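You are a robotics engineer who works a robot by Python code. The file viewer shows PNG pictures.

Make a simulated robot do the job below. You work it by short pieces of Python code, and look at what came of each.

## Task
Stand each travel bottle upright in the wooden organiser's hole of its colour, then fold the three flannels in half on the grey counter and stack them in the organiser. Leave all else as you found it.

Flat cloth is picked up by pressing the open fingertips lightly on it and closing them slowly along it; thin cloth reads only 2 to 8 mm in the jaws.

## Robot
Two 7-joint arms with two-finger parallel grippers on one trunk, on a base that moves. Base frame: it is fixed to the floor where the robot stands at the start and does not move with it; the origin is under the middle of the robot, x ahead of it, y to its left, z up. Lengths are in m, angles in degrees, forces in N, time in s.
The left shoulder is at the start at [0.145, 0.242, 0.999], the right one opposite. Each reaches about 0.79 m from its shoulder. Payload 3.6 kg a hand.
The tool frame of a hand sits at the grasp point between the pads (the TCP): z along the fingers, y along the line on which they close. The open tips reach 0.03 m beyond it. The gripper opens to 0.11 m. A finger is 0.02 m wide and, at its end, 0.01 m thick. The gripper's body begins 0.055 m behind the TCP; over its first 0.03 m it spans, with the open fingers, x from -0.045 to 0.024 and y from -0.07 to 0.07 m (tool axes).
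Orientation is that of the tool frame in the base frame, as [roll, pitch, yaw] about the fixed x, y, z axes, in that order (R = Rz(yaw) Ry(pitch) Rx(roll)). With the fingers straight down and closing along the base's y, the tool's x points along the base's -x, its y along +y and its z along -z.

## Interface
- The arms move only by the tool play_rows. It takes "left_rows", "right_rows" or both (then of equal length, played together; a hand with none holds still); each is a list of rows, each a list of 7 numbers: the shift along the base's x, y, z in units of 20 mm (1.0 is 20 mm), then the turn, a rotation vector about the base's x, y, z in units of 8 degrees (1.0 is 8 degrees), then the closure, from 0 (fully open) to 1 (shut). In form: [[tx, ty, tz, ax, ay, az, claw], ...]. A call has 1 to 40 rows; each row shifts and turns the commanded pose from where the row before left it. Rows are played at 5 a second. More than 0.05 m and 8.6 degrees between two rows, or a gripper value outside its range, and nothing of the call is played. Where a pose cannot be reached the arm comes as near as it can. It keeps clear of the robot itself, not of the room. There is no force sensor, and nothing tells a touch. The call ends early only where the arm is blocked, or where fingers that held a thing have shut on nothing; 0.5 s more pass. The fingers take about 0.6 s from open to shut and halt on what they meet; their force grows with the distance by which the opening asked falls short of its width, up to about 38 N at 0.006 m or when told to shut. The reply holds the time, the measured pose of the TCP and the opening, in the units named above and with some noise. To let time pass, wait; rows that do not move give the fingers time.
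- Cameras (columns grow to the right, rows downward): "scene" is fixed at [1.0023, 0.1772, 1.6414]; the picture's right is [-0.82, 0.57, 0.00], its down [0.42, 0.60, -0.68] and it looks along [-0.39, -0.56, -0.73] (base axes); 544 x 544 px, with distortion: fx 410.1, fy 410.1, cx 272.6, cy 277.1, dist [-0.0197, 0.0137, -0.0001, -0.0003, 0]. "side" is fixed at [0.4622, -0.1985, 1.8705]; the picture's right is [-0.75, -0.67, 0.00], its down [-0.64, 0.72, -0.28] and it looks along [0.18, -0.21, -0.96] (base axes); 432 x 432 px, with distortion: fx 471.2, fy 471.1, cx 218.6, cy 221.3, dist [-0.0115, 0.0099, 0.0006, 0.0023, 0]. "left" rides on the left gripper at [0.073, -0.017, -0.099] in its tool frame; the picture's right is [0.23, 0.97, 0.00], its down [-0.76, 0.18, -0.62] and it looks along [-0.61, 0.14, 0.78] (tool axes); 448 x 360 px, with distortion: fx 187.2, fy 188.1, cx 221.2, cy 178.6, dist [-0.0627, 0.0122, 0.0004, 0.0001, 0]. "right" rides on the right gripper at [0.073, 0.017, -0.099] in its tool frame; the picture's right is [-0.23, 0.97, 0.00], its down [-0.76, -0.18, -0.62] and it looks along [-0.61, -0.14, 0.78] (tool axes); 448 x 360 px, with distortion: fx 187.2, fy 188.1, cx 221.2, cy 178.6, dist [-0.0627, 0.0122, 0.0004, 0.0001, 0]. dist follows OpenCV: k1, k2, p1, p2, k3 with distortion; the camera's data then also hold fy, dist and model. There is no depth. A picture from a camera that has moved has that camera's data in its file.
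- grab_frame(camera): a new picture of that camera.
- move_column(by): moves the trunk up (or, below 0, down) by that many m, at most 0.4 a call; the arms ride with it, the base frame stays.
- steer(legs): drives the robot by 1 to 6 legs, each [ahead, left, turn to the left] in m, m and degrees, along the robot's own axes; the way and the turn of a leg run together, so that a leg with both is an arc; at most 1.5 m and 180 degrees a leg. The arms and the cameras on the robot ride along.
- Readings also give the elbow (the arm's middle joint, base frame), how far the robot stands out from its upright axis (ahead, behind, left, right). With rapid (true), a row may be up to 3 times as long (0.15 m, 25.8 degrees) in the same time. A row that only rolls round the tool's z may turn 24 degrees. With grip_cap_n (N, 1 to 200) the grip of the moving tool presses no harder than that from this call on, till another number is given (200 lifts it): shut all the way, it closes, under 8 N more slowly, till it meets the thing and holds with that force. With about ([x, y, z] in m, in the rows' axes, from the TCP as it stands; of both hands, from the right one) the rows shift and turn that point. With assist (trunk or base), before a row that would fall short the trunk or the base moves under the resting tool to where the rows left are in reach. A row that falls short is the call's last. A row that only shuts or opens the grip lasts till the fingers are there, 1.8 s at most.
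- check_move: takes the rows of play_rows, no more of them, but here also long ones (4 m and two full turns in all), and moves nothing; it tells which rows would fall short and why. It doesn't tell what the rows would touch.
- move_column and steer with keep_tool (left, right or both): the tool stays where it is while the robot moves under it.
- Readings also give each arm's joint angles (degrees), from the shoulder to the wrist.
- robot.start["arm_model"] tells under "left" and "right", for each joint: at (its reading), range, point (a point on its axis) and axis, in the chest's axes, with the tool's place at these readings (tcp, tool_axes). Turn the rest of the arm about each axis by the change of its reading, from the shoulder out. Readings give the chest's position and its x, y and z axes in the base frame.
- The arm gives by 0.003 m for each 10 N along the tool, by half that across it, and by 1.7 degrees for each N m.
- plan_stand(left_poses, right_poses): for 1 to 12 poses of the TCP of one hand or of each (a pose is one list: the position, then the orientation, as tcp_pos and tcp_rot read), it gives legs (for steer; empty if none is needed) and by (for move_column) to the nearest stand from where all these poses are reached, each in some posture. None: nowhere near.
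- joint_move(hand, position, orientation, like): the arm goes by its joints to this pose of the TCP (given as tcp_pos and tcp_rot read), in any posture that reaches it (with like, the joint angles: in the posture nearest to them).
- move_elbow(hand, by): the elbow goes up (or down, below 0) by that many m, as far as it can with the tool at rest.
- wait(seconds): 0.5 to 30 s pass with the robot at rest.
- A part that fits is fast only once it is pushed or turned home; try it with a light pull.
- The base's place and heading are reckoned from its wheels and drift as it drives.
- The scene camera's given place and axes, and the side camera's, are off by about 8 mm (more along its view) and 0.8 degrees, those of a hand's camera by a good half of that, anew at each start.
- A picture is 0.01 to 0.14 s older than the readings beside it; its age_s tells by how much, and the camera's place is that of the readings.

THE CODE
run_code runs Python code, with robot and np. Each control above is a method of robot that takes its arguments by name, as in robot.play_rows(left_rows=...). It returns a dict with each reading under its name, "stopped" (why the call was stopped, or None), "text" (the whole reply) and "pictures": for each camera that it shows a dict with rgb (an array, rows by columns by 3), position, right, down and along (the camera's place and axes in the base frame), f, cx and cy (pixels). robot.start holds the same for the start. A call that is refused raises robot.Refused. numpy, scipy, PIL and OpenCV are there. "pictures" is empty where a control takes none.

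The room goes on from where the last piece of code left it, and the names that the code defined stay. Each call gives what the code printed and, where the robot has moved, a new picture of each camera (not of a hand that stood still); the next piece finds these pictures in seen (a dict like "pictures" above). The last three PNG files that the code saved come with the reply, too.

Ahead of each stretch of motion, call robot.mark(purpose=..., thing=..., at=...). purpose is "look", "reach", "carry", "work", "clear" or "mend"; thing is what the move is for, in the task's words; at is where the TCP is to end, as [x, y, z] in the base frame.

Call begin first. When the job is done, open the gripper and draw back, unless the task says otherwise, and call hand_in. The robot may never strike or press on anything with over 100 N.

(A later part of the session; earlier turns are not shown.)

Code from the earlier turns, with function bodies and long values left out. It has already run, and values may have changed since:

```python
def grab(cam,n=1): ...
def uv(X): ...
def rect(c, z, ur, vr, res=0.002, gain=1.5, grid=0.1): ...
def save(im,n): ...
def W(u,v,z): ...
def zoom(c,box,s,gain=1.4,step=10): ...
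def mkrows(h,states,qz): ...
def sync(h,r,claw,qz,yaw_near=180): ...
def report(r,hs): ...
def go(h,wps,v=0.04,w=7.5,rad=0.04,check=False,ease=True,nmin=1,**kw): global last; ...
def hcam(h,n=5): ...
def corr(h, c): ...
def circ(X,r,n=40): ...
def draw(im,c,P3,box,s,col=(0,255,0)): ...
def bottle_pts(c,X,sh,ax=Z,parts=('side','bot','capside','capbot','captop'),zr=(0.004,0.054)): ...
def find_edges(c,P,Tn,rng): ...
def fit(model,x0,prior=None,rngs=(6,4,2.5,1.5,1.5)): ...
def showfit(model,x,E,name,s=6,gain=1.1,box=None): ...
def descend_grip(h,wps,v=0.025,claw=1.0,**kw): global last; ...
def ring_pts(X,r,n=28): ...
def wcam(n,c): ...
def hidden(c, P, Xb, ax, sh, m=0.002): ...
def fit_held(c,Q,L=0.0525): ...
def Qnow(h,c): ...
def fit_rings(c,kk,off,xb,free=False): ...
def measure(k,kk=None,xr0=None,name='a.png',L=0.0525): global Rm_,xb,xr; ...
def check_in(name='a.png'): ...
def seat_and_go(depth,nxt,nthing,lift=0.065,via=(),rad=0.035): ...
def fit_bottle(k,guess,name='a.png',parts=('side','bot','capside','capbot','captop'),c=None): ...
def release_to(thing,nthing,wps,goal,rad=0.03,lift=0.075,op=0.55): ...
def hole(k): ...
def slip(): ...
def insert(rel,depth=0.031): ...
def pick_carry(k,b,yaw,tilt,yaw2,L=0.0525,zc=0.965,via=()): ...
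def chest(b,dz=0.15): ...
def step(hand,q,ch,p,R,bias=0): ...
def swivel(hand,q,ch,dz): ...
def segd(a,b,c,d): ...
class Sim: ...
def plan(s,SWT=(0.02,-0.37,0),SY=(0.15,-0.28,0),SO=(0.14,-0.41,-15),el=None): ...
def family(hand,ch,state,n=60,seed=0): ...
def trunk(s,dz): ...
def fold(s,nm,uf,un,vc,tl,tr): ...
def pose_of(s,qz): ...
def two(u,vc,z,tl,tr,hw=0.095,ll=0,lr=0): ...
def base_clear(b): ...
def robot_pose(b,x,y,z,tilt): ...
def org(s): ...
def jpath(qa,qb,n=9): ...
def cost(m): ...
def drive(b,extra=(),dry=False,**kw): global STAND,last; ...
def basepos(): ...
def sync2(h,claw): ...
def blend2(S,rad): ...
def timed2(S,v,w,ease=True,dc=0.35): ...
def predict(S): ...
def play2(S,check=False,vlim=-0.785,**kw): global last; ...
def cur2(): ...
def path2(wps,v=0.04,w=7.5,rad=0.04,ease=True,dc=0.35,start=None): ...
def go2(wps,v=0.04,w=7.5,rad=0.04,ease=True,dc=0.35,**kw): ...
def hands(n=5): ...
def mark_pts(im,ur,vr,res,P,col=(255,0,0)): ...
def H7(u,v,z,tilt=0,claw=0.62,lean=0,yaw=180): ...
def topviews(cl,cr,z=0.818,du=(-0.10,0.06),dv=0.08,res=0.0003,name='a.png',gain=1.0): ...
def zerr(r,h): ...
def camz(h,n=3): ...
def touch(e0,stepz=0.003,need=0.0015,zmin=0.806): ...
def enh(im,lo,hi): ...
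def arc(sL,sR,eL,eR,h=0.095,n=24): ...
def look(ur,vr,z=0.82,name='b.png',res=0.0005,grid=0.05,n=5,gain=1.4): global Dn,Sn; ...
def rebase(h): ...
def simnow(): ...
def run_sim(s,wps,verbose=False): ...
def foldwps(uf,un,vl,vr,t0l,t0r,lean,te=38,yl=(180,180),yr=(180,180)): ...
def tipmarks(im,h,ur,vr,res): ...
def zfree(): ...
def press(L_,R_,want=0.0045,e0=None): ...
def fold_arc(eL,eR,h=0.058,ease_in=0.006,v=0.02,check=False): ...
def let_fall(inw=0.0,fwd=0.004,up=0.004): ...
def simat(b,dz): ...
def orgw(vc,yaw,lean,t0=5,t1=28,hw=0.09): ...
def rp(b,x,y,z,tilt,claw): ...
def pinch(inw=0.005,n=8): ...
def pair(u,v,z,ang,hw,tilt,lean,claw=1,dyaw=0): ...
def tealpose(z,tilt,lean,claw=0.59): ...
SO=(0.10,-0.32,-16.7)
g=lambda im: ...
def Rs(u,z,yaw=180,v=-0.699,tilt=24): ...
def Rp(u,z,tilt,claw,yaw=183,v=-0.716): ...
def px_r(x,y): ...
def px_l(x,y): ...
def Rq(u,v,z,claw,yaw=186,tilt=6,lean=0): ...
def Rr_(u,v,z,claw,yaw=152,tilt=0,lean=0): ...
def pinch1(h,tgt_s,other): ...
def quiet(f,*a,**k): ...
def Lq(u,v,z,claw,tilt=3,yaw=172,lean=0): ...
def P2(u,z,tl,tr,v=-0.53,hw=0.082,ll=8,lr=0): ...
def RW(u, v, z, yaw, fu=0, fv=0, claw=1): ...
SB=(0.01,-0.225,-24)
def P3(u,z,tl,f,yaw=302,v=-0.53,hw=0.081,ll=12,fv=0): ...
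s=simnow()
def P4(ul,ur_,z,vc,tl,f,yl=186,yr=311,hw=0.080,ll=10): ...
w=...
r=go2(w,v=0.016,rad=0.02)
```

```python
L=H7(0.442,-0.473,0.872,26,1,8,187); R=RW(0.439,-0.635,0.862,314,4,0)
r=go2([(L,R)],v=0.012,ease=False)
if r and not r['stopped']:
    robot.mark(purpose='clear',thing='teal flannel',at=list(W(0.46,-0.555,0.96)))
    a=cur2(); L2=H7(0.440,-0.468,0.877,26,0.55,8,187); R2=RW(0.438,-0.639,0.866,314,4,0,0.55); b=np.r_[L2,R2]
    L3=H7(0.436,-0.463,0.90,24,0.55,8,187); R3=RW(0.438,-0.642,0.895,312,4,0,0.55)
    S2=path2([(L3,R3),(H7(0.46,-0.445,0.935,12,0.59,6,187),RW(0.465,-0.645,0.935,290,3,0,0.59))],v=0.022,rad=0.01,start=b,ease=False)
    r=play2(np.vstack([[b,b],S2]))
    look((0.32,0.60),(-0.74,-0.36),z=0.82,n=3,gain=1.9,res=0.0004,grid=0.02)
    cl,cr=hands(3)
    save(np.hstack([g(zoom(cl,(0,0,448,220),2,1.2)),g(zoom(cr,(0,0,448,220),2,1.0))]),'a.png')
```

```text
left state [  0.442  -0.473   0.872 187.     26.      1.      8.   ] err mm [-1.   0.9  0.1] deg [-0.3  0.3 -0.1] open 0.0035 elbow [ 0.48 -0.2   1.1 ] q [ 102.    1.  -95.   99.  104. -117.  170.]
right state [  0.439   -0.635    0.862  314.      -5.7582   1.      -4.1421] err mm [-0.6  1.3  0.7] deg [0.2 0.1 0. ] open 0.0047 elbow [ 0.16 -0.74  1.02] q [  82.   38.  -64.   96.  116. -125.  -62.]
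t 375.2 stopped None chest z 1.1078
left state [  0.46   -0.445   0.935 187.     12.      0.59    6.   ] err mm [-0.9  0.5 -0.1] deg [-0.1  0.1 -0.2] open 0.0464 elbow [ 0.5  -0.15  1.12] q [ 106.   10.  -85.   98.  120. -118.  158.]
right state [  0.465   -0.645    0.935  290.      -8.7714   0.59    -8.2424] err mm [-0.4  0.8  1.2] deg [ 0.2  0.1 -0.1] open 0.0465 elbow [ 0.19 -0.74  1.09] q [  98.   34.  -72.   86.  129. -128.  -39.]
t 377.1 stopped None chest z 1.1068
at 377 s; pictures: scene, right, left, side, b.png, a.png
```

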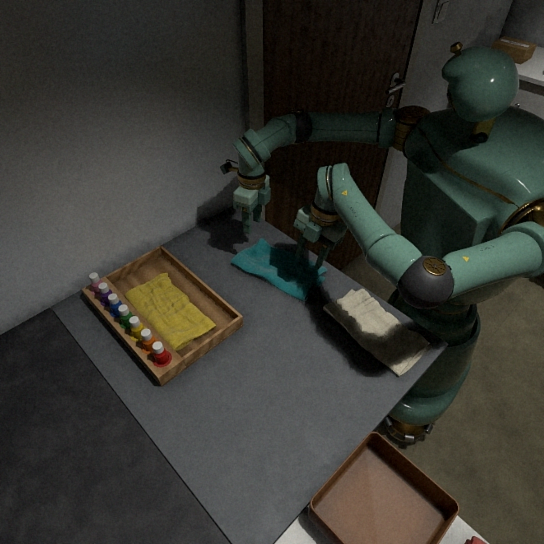

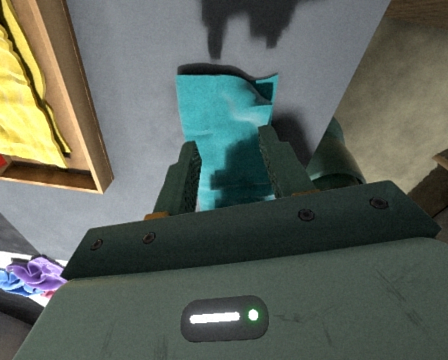

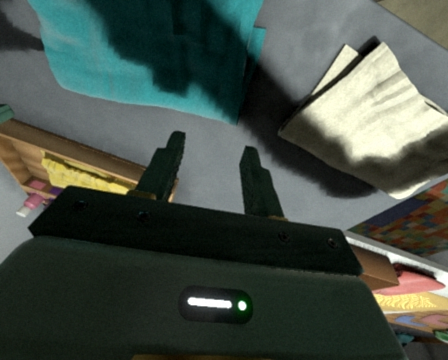

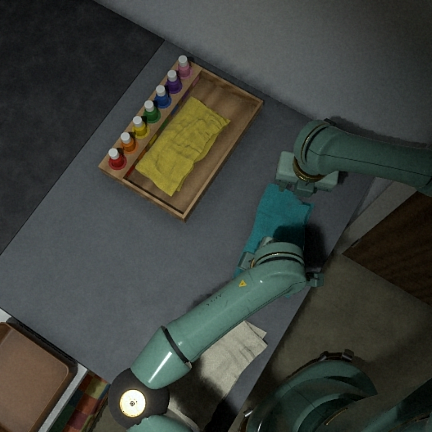

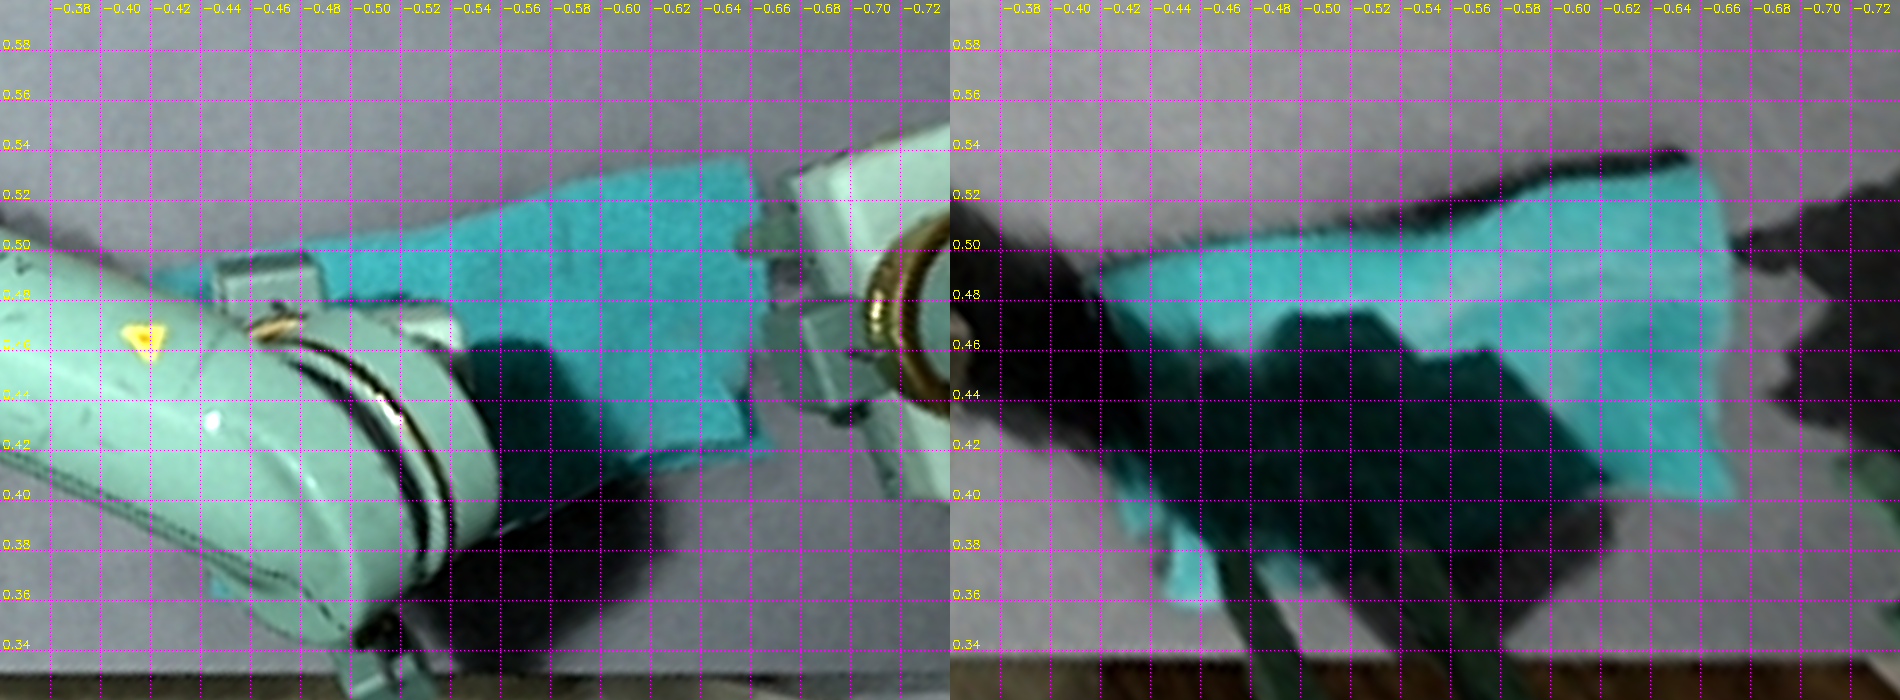

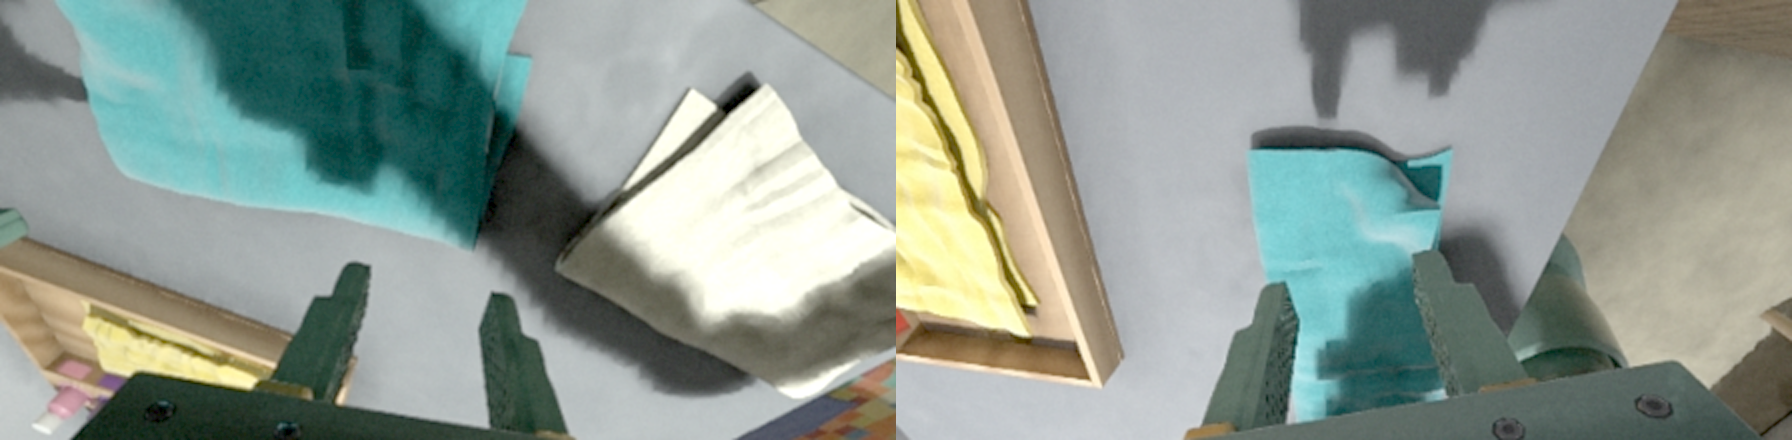

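```python
robot.mark(purpose='reach',thing='teal flannel',at=list(W(0.508,-0.548,0.855)))
L=H7(0.486,-0.451,0.862,0,0.59,0,190); R=H7(0.533,-0.644,0.865,0,0.59,0,188)
w=[(H7(0.478,-0.445,0.915,5,0.59,4,189),H7(0.505,-0.648,0.925,-3,0.59,-1,235)),(H7(0.486,-0.449,0.885,1,0.59,1,190),H7(0.53,-0.645,0.892,0,0.59,0,192)),(L,R)]
r=go2(w,v=0.03,w=8,rad=0.015)
if r:
    cl,cr=hands(4); topviews(cl,cr,z=0.823,gain=1.3,du=(-0.13,0.05))
    look((0.32,0.60),(-0.74,-0.36),z=0.82,n=3,gain=1.9,res=0.0004,grid=0.02)
```

```text
left state [  0.486  -0.451   0.862 190.      0.      0.59    0.   ] err mm [-0.2  0.3 -0.1] deg [-0.1 -0.1  0.2] open 0.0464 elbow [ 0.49 -0.16  1.07] q [  97.    8.  -85.   81.  120. -114.  145.]
right state [  0.533  -0.644   0.865 188.      0.      0.59    0.   ] err mm [0.2 0.2 0.4] deg [-0.3  0.   0.2] open 0.0465 elbow [ 0.25 -0.69  1.1 ] q [ 102.   20.  -92.   59.  124. -106.   40.]
t 380.6 stopped None chest z 1.1069
at 381 s; pictures: scene, right, left, side, a.png, b.png
```

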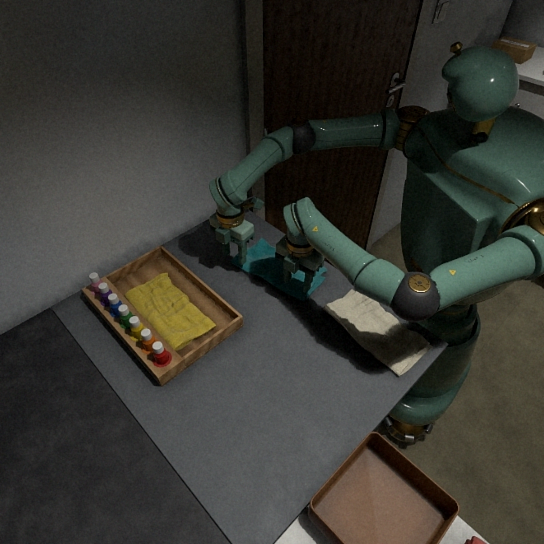

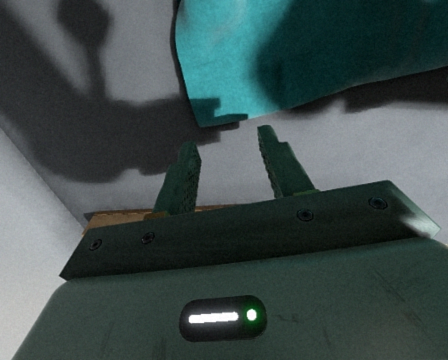

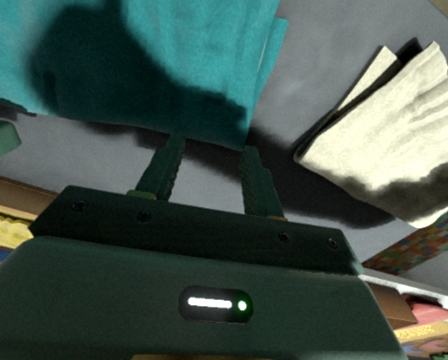

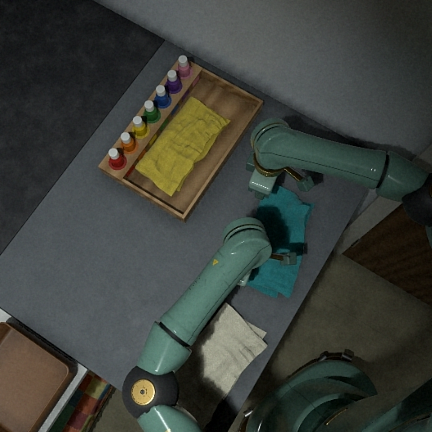

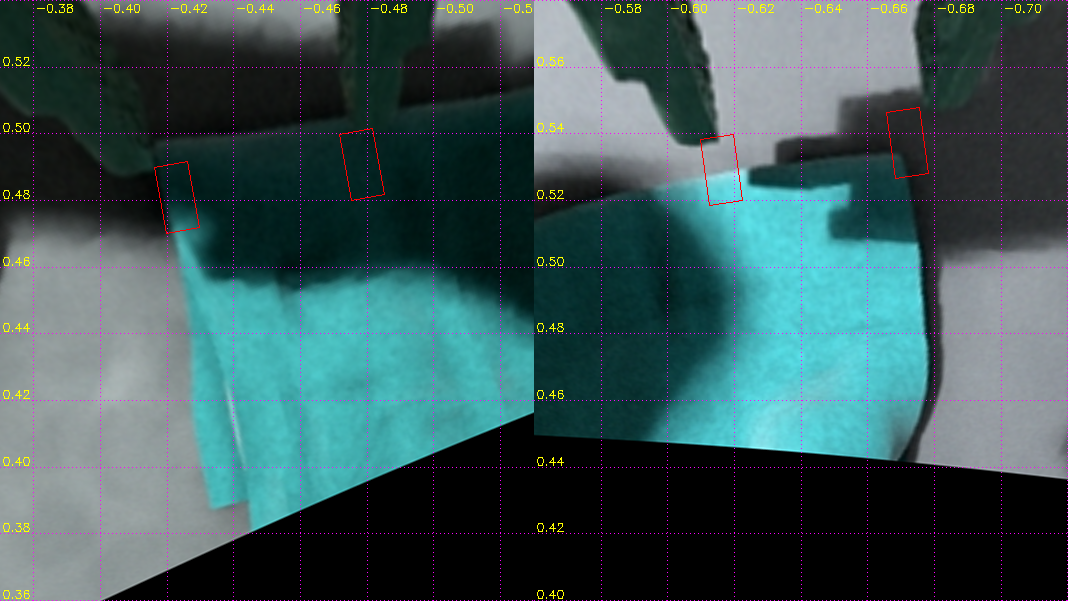

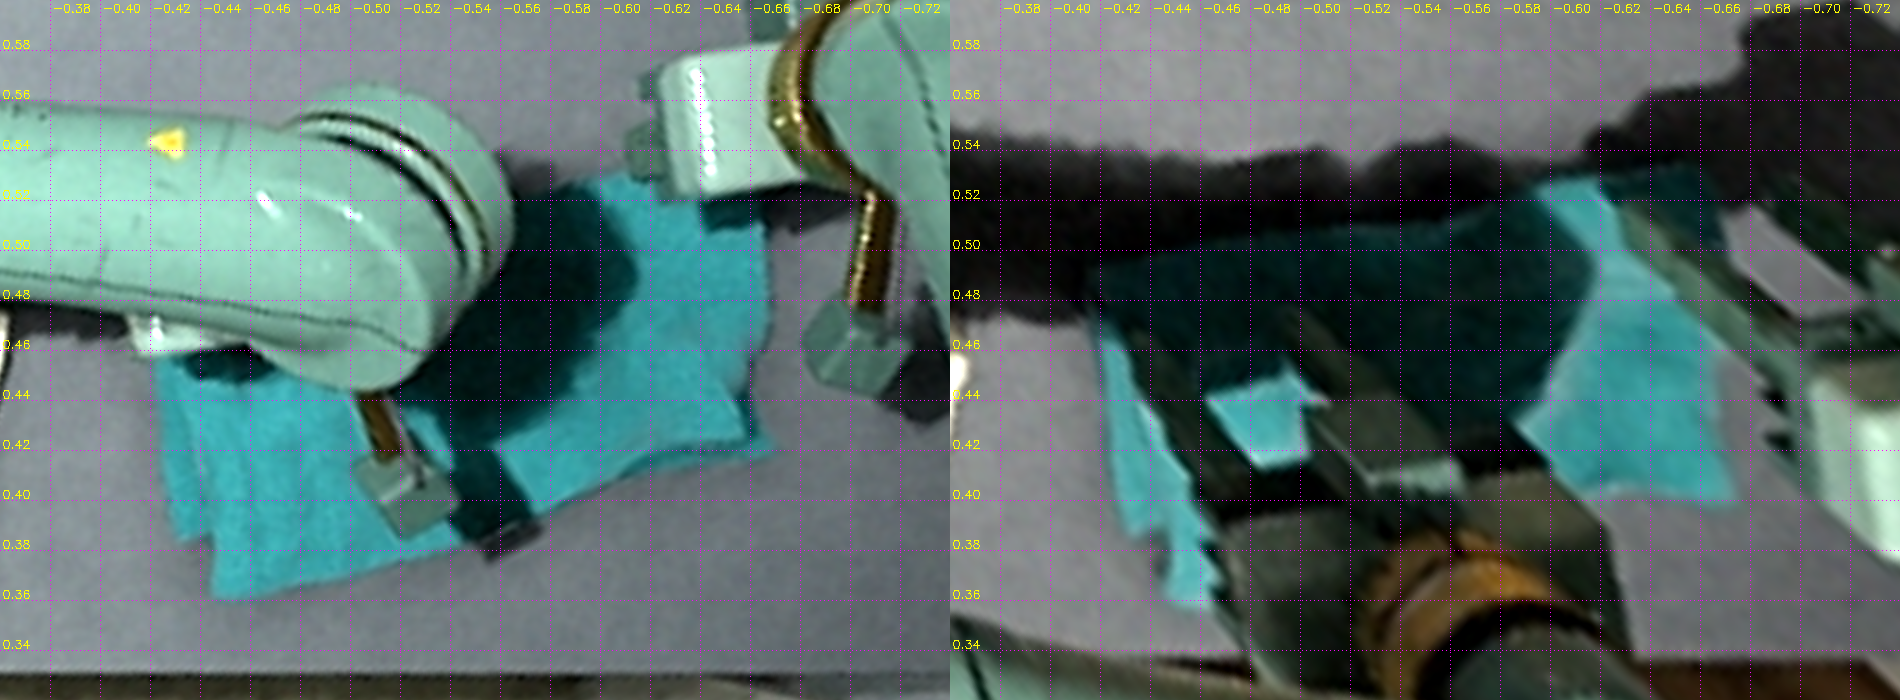

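```python
L=H7(0.484,-0.456,0.8225,0,0.59,0,190); R=H7(0.5205,-0.638,0.8215,0,0.59,0,188)
press(L,R,want=0.0045)
cl,cr=hands(2); save(np.hstack([g(zoom(cl,(150,70,300,220),4,1.4)),g(zoom(cr,(150,70,300,220),4,1.2))]),'b.png')
```

```text
left state [  0.484   -0.456    0.8225 190.       0.       0.59     0.    ] err mm [-1.2  1.2  5. ] deg [-0.2 -0.2  0.2] open 0.0443 elbow [ 0.48 -0.17  1.04] q [  92.    7.  -84.   80.  114. -112.  143.]
right state [  0.5205  -0.638    0.8215 188.       0.       0.59     0.    ] err mm [0.2 0.9 5.4] deg [ 0.2 -0.2 -0.1] open 0.0438 elbow [ 0.24 -0.69  1.08] q [  98.   22.  -92.   63.  119. -102.   40.]
t 382.0 stopped None chest z 1.1073
give mm {'left': 5.1, 'right': 5.1}
contact z {'left': 0.8276, 'right': 0.8266}
at 382 s; pictures: scene, right, left, side, b.png
```

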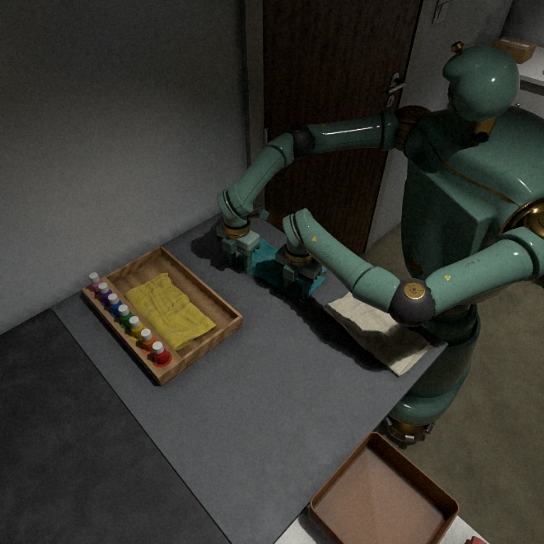

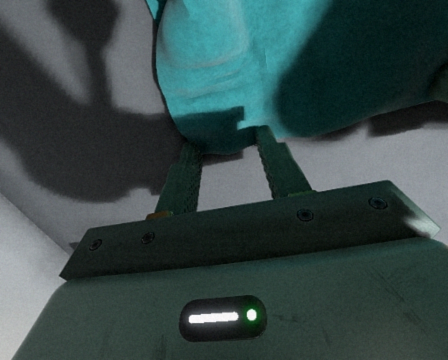

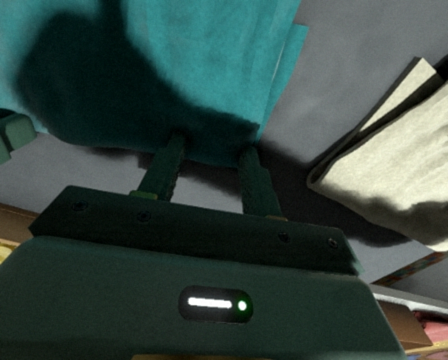

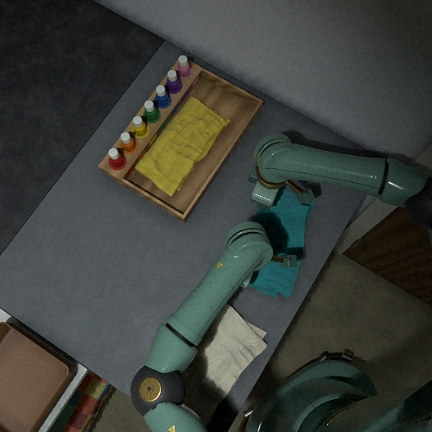

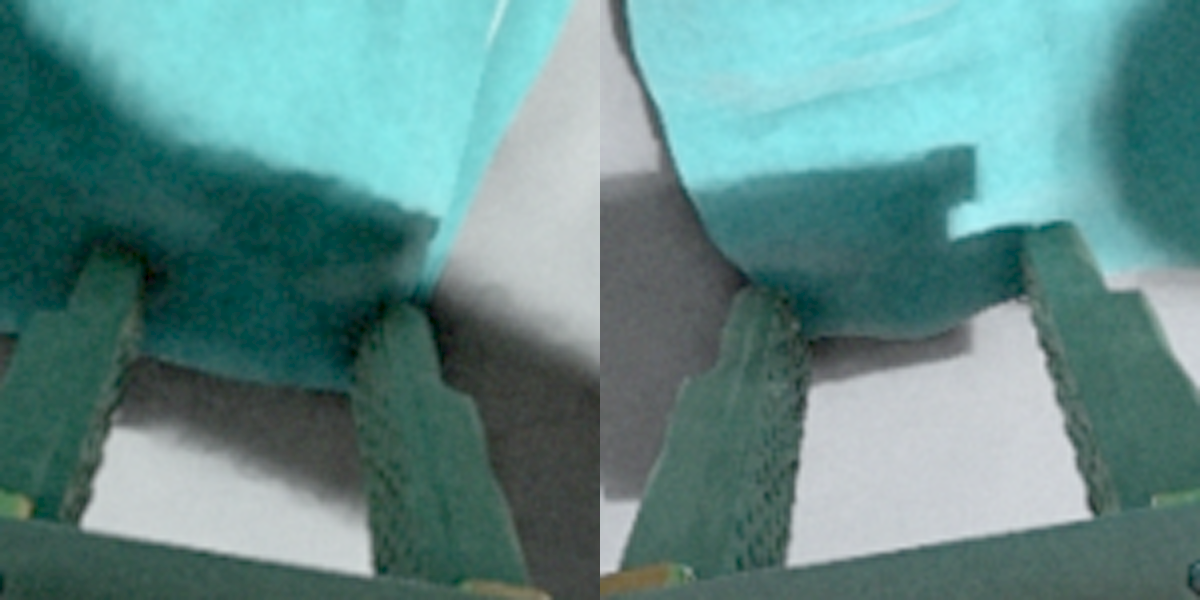

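```python
r=pinch(0.008)
```

```text
left state [  0.484   -0.464    0.8225 190.       0.       1.       0.    ] err mm [-1.3  1.6  5. ] deg [ 0.3 -0.1  0.2] open 0.0073 elbow [ 0.48 -0.17  1.04] q [  92.    5.  -84.   77.  115. -113.  142.]
right state [  0.5205  -0.63     0.8215 188.       0.       1.       0.    ] err mm [-1.1 -0.1  5.7] deg [-0.5 -0.4 -0. ] open 0.007 elbow [ 0.24 -0.69  1.08] q [  98.   22.  -92.   65.  119. -101.   42.]
t 384.0 stopped None chest z 1.1072
at 384 s; pictures: scene, right, left, side, a.png
```

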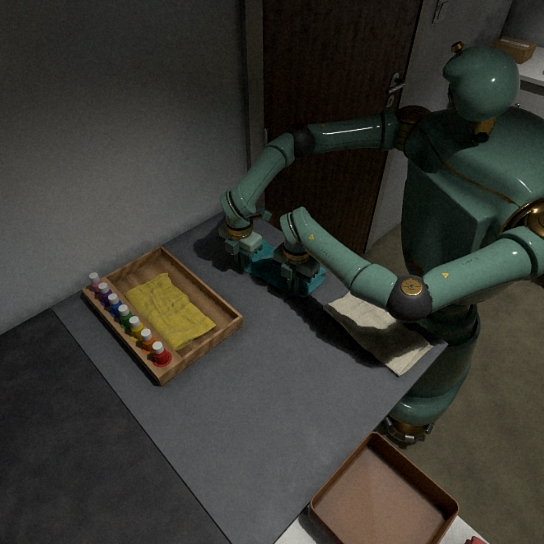

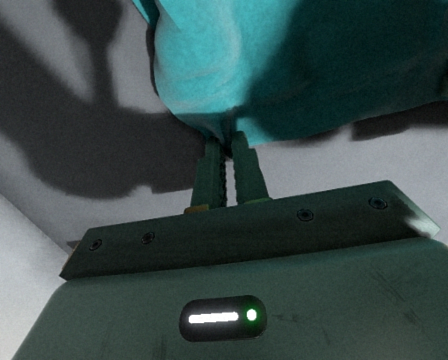

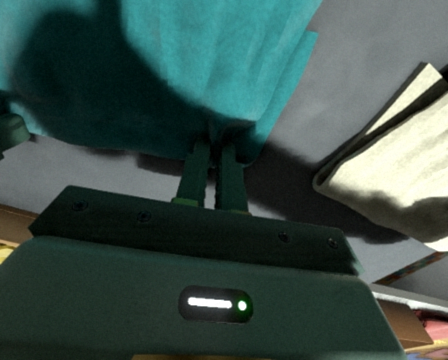

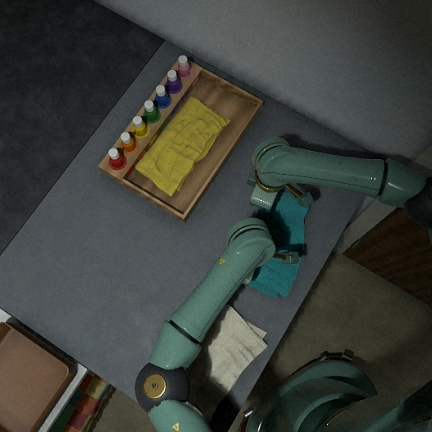

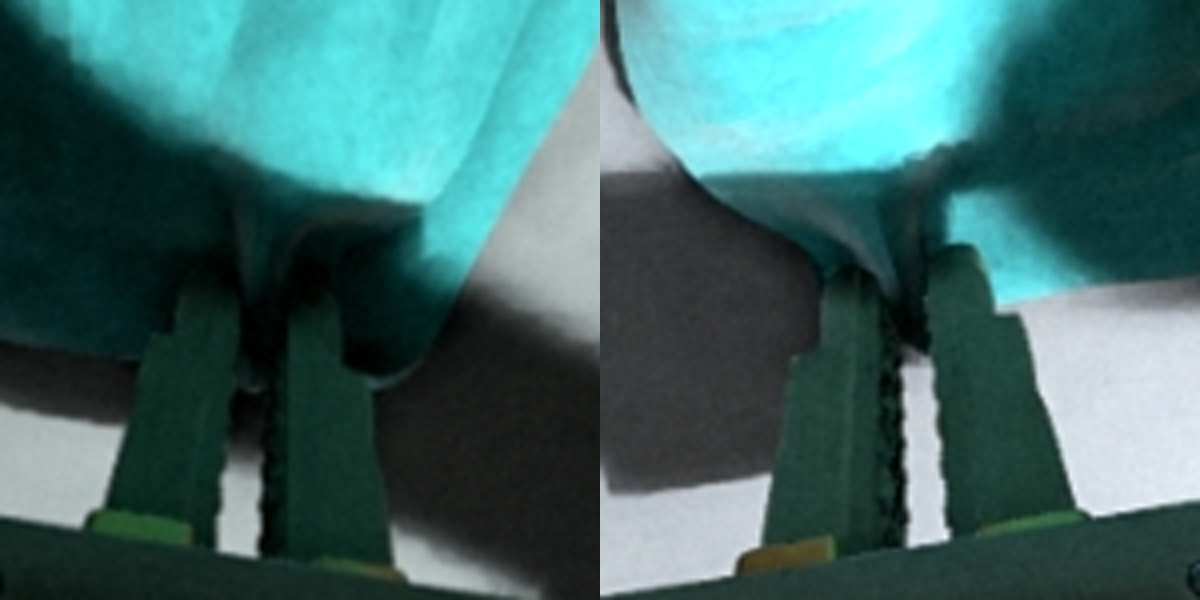

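```python
HW=0.0845
w1=[pair(0.504,-0.553,0.855,10,HW,-1,3,dyaw=-3),pair(0.512,-0.603,0.90,-3.5,HW,-4,12,dyaw=-3)]
s=simnow(); print(run_sim(s,w1,True)); s.drive(SO); print([uv(s.pose(h)[0]).round(3) for h in('left','right')])
robot.mark(purpose='carry',thing='teal flannel',at=list(W(0.795,-0.645,0.875)))
r=go2(w1,v=0.018,w=5,rad=0.02)
if r and not r['stopped'] and min(r['left_opening'],r['right_opening'])>0.002:
    r=drive(SO)
    for h in('left','right'): sync2(h,1.0)
    print(cur2().round(3))
Dn=grab('side',1); Sn=grab('scene',1)
save(np.hstack([g(zoom(Dn,(100,60,340,280),4,1.2)),g(zoom(Sn,(100,180,340,400),4,1.4))]),'b.png')
```

```text
e0.000 vmin -0.70 | el [ 0.49 -0.17  1.05] q [  94    5  -81   77  116 -112  139] | el [ 0.24 -0.7   1.1 ] q [ 102   24  -94   67  122 -106   47] arms 0.17
          e0.000 vmin -0.70 | el [ 0.48 -0.2   1.06] q [  95    0  -72   64  115 -111  114] | el [ 0.24 -0.7   1.13] q [ 110   24  -99   66  126 -115   62] arms 0.17
(np.float64(0.00016485404245804246), np.float64(-0.6987239981536233), np.float64(22.800536961190947), np.float64(1.0477975557483132))
drive     e0.000 vmin -0.76 | el [ 0.56 -0.23  1.06] q [  95    0  -72   64  115 -111  114] | el [ 0.38 -0.76  1.13] q [ 110   24  -99   66  126 -115   62] arms 0.17
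[array([ 0.638, -0.544,  0.929]), array([ 0.649, -0.713,  0.929])]
left state [  0.5172  -0.5187   0.9    173.5     -4.       1.      12.    ] err mm [-0.4  0.  -0. ] deg [-0.1  0.   0.1] open 0.0069 elbow [ 0.48 -0.19  1.06] q [  94.    1.  -72.   64.  115. -110.  114.]
right state [  0.5068  -0.6873   0.9    173.5     -4.       1.      12.    ] err mm [-0.3  0.8  0.9] deg [-0.3  0.   0.2] open 0.0047 elbow [ 0.24 -0.69  1.13] q [ 109.   22.  -99.   64.  126. -115.   61.]
t 386.3 stopped None chest z 1.1069
leg [ 0.115 -0.061  7.2  ]
{'bin': 0.116, 'pedal': 0.117, 'leg': 0.041, 'wall': 0.221} min v of extras [np.float64(-0.76)] end [ 0.15 -0.3 ]
base [  0.093  -0.322 -16.7  ] stopped None t 388.9
left [ 0.636 -0.539  0.93 ] [-168.0, -2.6, -170.3] 0.0069 elbow [ 0.55 -0.23  1.06]
right [ 0.648 -0.707  0.93 ] [-167.8, -2.6, -170.4] 0.0047 elbow [ 0.38 -0.76  1.13]
[  0.634  -0.545   0.9   181.029  -2.439   1.     11.989   0.647  -0.714   0.901 180.94   -2.457   1.     12.189]
at 389 s; pictures: scene, right, left, side, b.png
```

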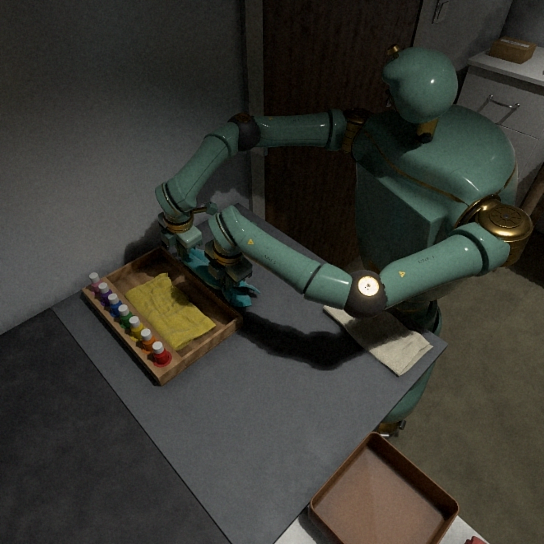

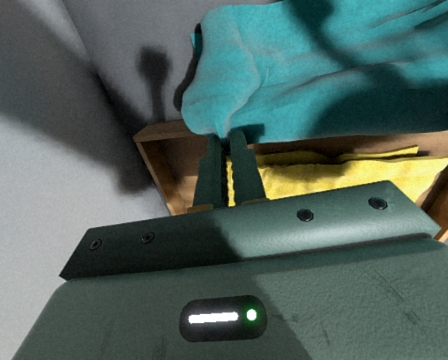

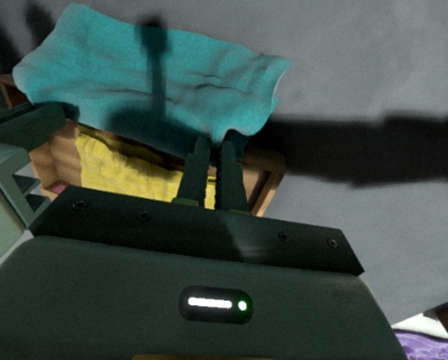

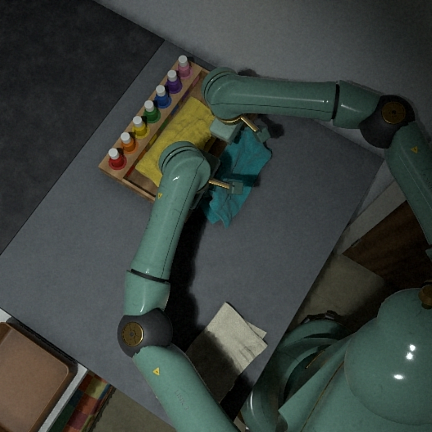

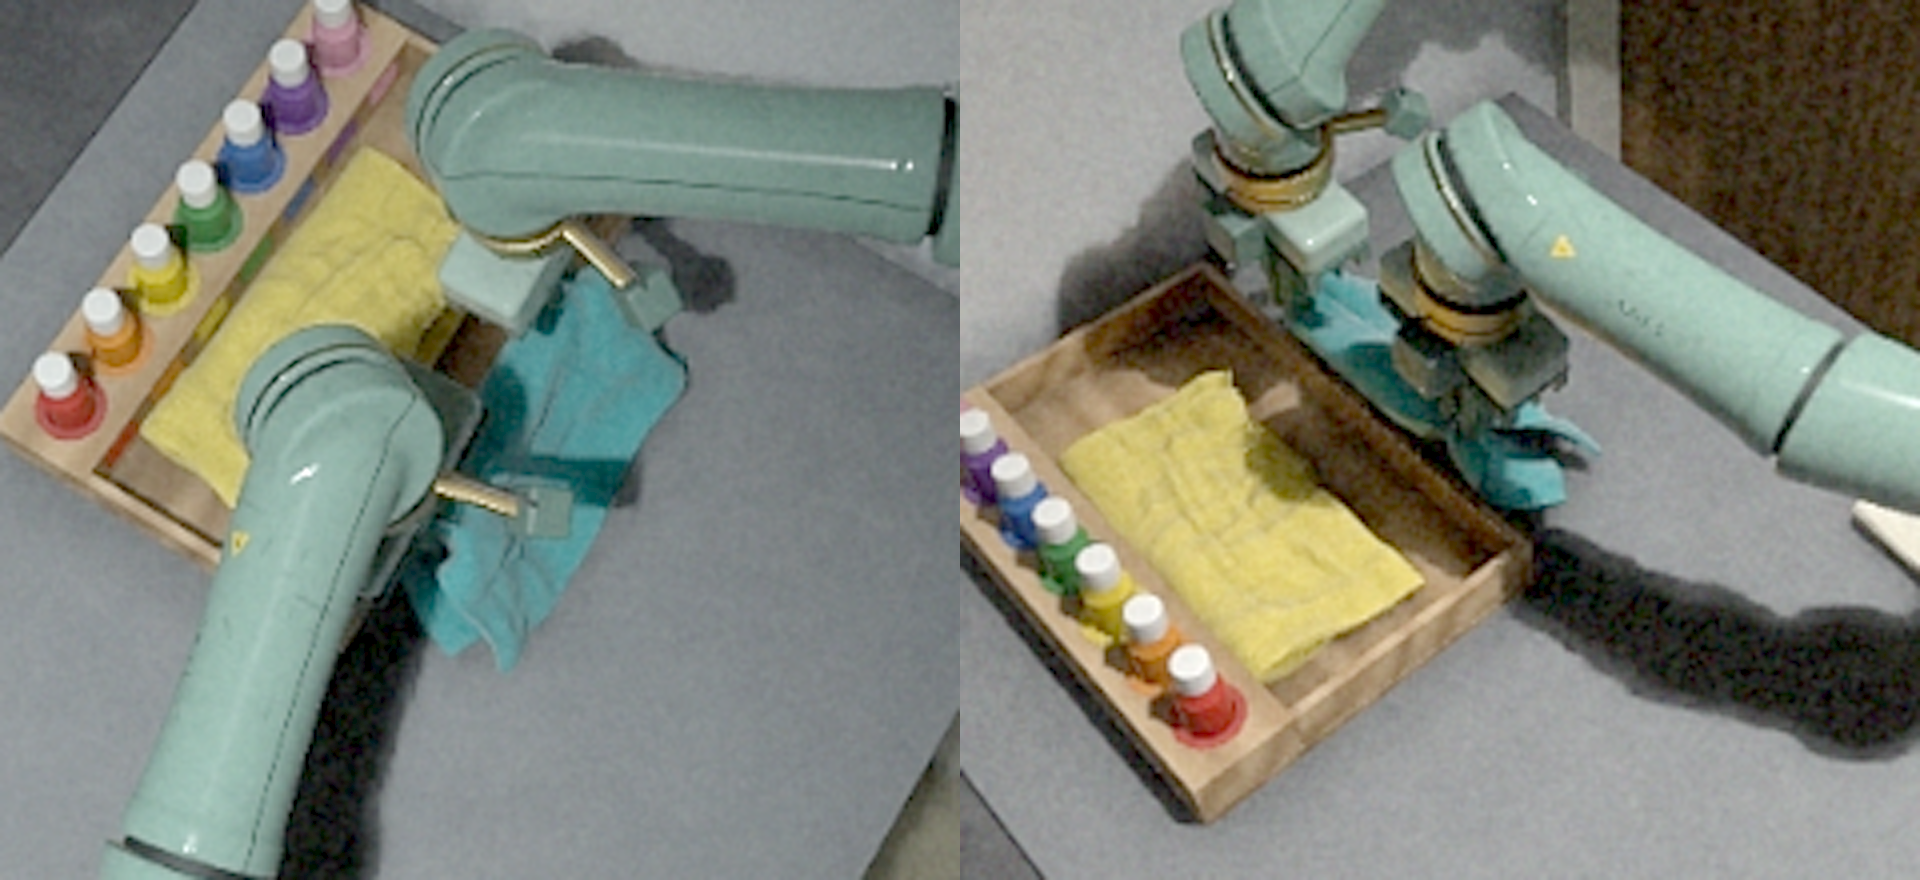

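```python
VC=-0.647
w2=[pair(0.68,VC+0.003,0.907,2.5,HW,4,14,dyaw=-3),pair(0.74,VC,0.902,2,HW,14,15,dyaw=-3),pair(0.776,VC,0.886,2,HW,21,14,dyaw=-3)]
r=go2(w2,v=0.016,rad=0.03)
ur=(0.62,0.92);vr=(-0.86,-0.44)
Dn=grab('side',1); Sn=grab('scene',1)
save(np.hstack([rect(wcam('side',Dn),0.83,ur,vr,0.0005,2.4,0.05),rect(wcam('scene',Sn),0.83,ur,vr,0.0005,2.6,0.05)]),'b.png')
cl,cr=hands(1)
save(np.hstack([g(zoom(cl,(0,0,448,260),2,1.3)),g(zoom(cr,(0,0,448,260),2,1.1))]),'a.png')
```

```text
left state [  0.7731  -0.5626   0.886  179.      21.       1.      14.    ] err mm [ 0.1 -0.4 -0.4] deg [-0.  -0.   0.1] open 0.0069 elbow [ 0.53 -0.27  1.07] q [ 96.  -8. -74.  39.  84. -86.  90.]
right state [  0.7789  -0.7314   0.886  179.      21.       1.      14.    ] err mm [-0.   0.1 -0.5] deg [ 0.1  0.  -0. ] open 0.0046 elbow [ 0.41 -0.7   1.1 ] q [102.  11. -92.  38.  97. -83.  36.]
t 391.8 stopped None chest z 1.107
at 392 s; pictures: scene, right, left, side, b.png, a.png
```

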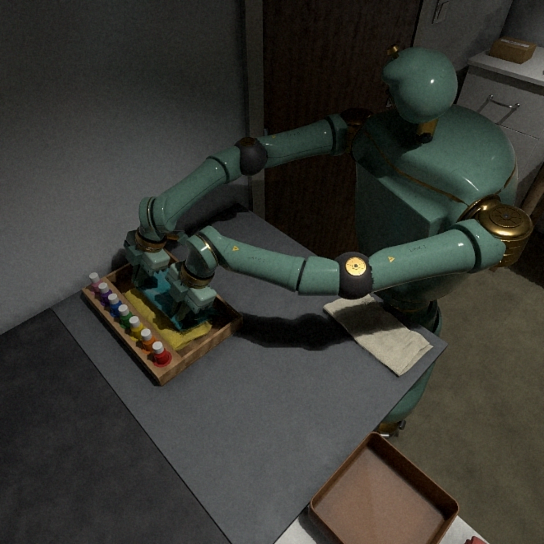

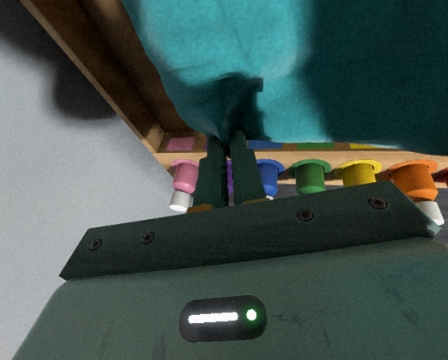

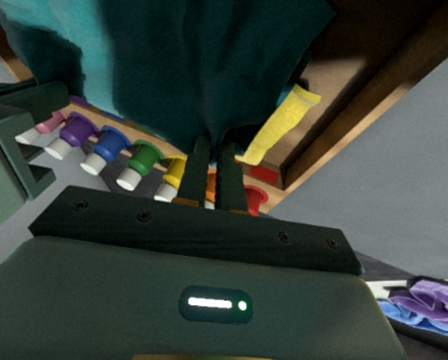

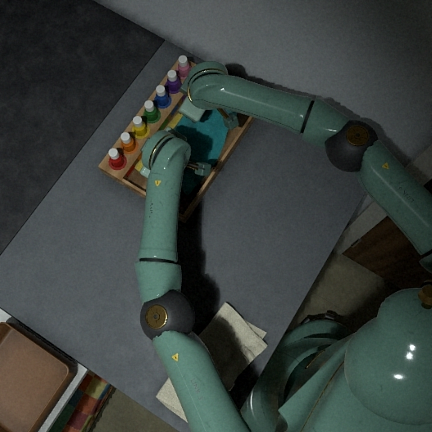

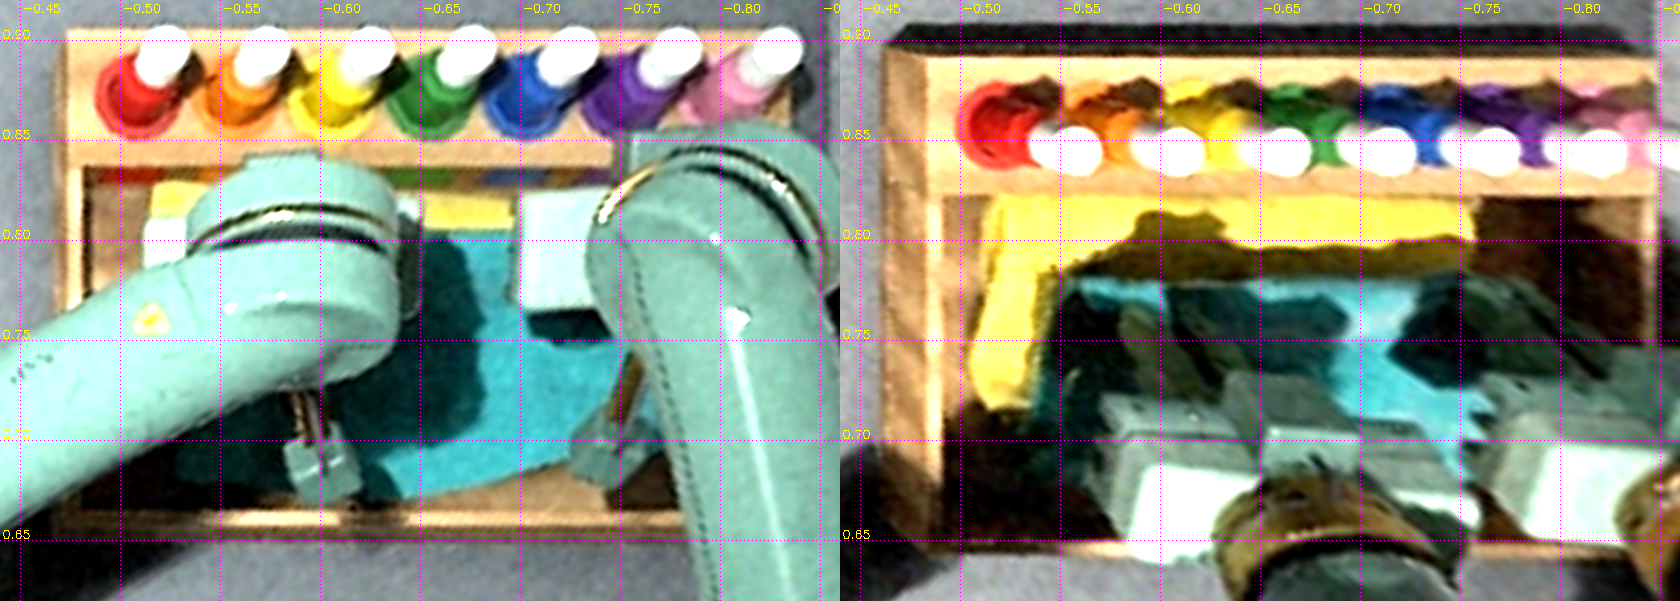

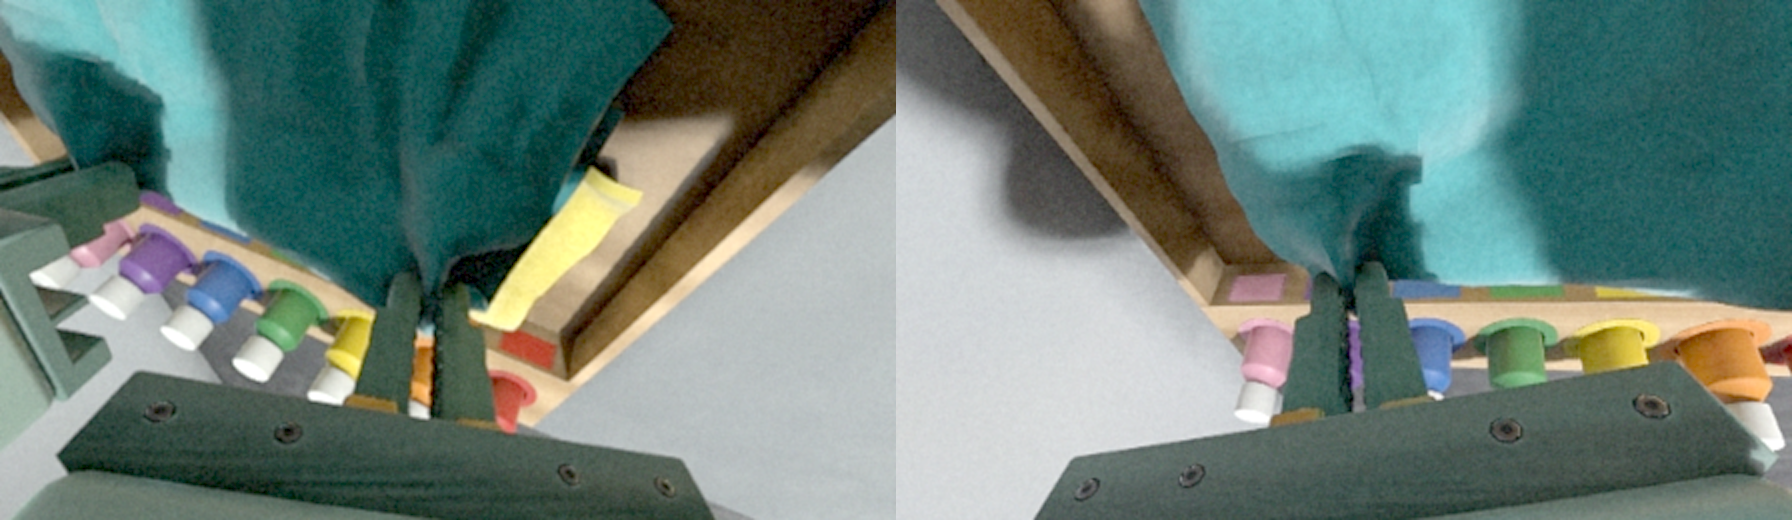

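```python
VC=-0.638
wp=[pair(0.792,VC-0.001,0.872,2,HW,24,13,dyaw=-3),pair(0.797,VC,0.853,2,HW,26,12,dyaw=-3)]
r=go2(wp,v=0.012,rad=0.01)
if r and not r['stopped']:
    robot.mark(purpose='clear',thing='teal flannel',at=list(W(0.75,VC,0.965)))
    a=cur2(); b=np.r_[pair(0.797,VC,0.858,2,HW+0.005,26,12,claw=0.6,dyaw=-3)]
    S1=np.array([a+(b-a)*f for f in (0.33,0.66,1,1)])
    S2=path2([pair(0.793,VC,0.885,2,HW+0.005,24,13,claw=0.59,dyaw=-3),pair(0.735,VC+0.005,0.94,0,HW+0.008,11,13,claw=0.59,dyaw=-3)],v=0.025,rad=0.015,start=b)
    r=play2(np.vstack([S1,S2]))
    Dn=grab('side',2); Sn=grab('scene',2)
    save(np.hstack([rect(wcam('side',Dn),0.83,ur,vr,0.0005,2.4,0.05),rect(wcam('scene',Sn),0.83,ur,vr,0.0005,2.6,0.05)]),'b.png')
    cl,cr=hands(4)
    U4=(0.64,0.87);V4=(-0.82,-0.46)
    save(g(np.hstack([rect(cl,0.827,U4,V4,0.0004,1.6,0.02),rect(cr,0.827,U4,V4,0.0004,1.1,0.02)])),'a.png')
```

```text
left state [  0.7941  -0.5536   0.853  179.      26.       1.      12.    ] err mm [ 0.5 -0.3  0.3] deg [0.1 0.  0. ] open 0.0069 elbow [ 0.53 -0.28  1.06] q [ 93.  -9. -77.  35.  77. -79.  87.]
right state [  0.7999  -0.7224   0.853  179.      26.       1.      12.    ] err mm [-0.9 -0.2  0.4] deg [-0.2 -0.3  0.1] open 0.0046 elbow [ 0.41 -0.69  1.07] q [ 98.   9. -92.  34.  92. -71.  32.]
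t 393.4 stopped None chest z 1.1071
left state [  0.735   -0.5405   0.94   177.      11.       0.59    13.    ] err mm [ 0.8 -0.4  0.7] deg [-0.1  0.1  0.2] open 0.0438 elbow [ 0.55 -0.25  1.09] q [ 100.   -2.  -69.   48.  101. -104.   95.]
right state [  0.735   -0.7255   0.94   177.      11.       0.59    13.    ] err mm [-0.1  0.4 -0. ] deg [-0.1  0.1 -0.2] open 0.0435 elbow [ 0.41 -0.71  1.13] q [ 109.   13.  -92.   42.  111. -104.   48.]
t 395.7 stopped None chest z 1.107
at 396 s; pictures: scene, right, left, side, b.png, a.png
```

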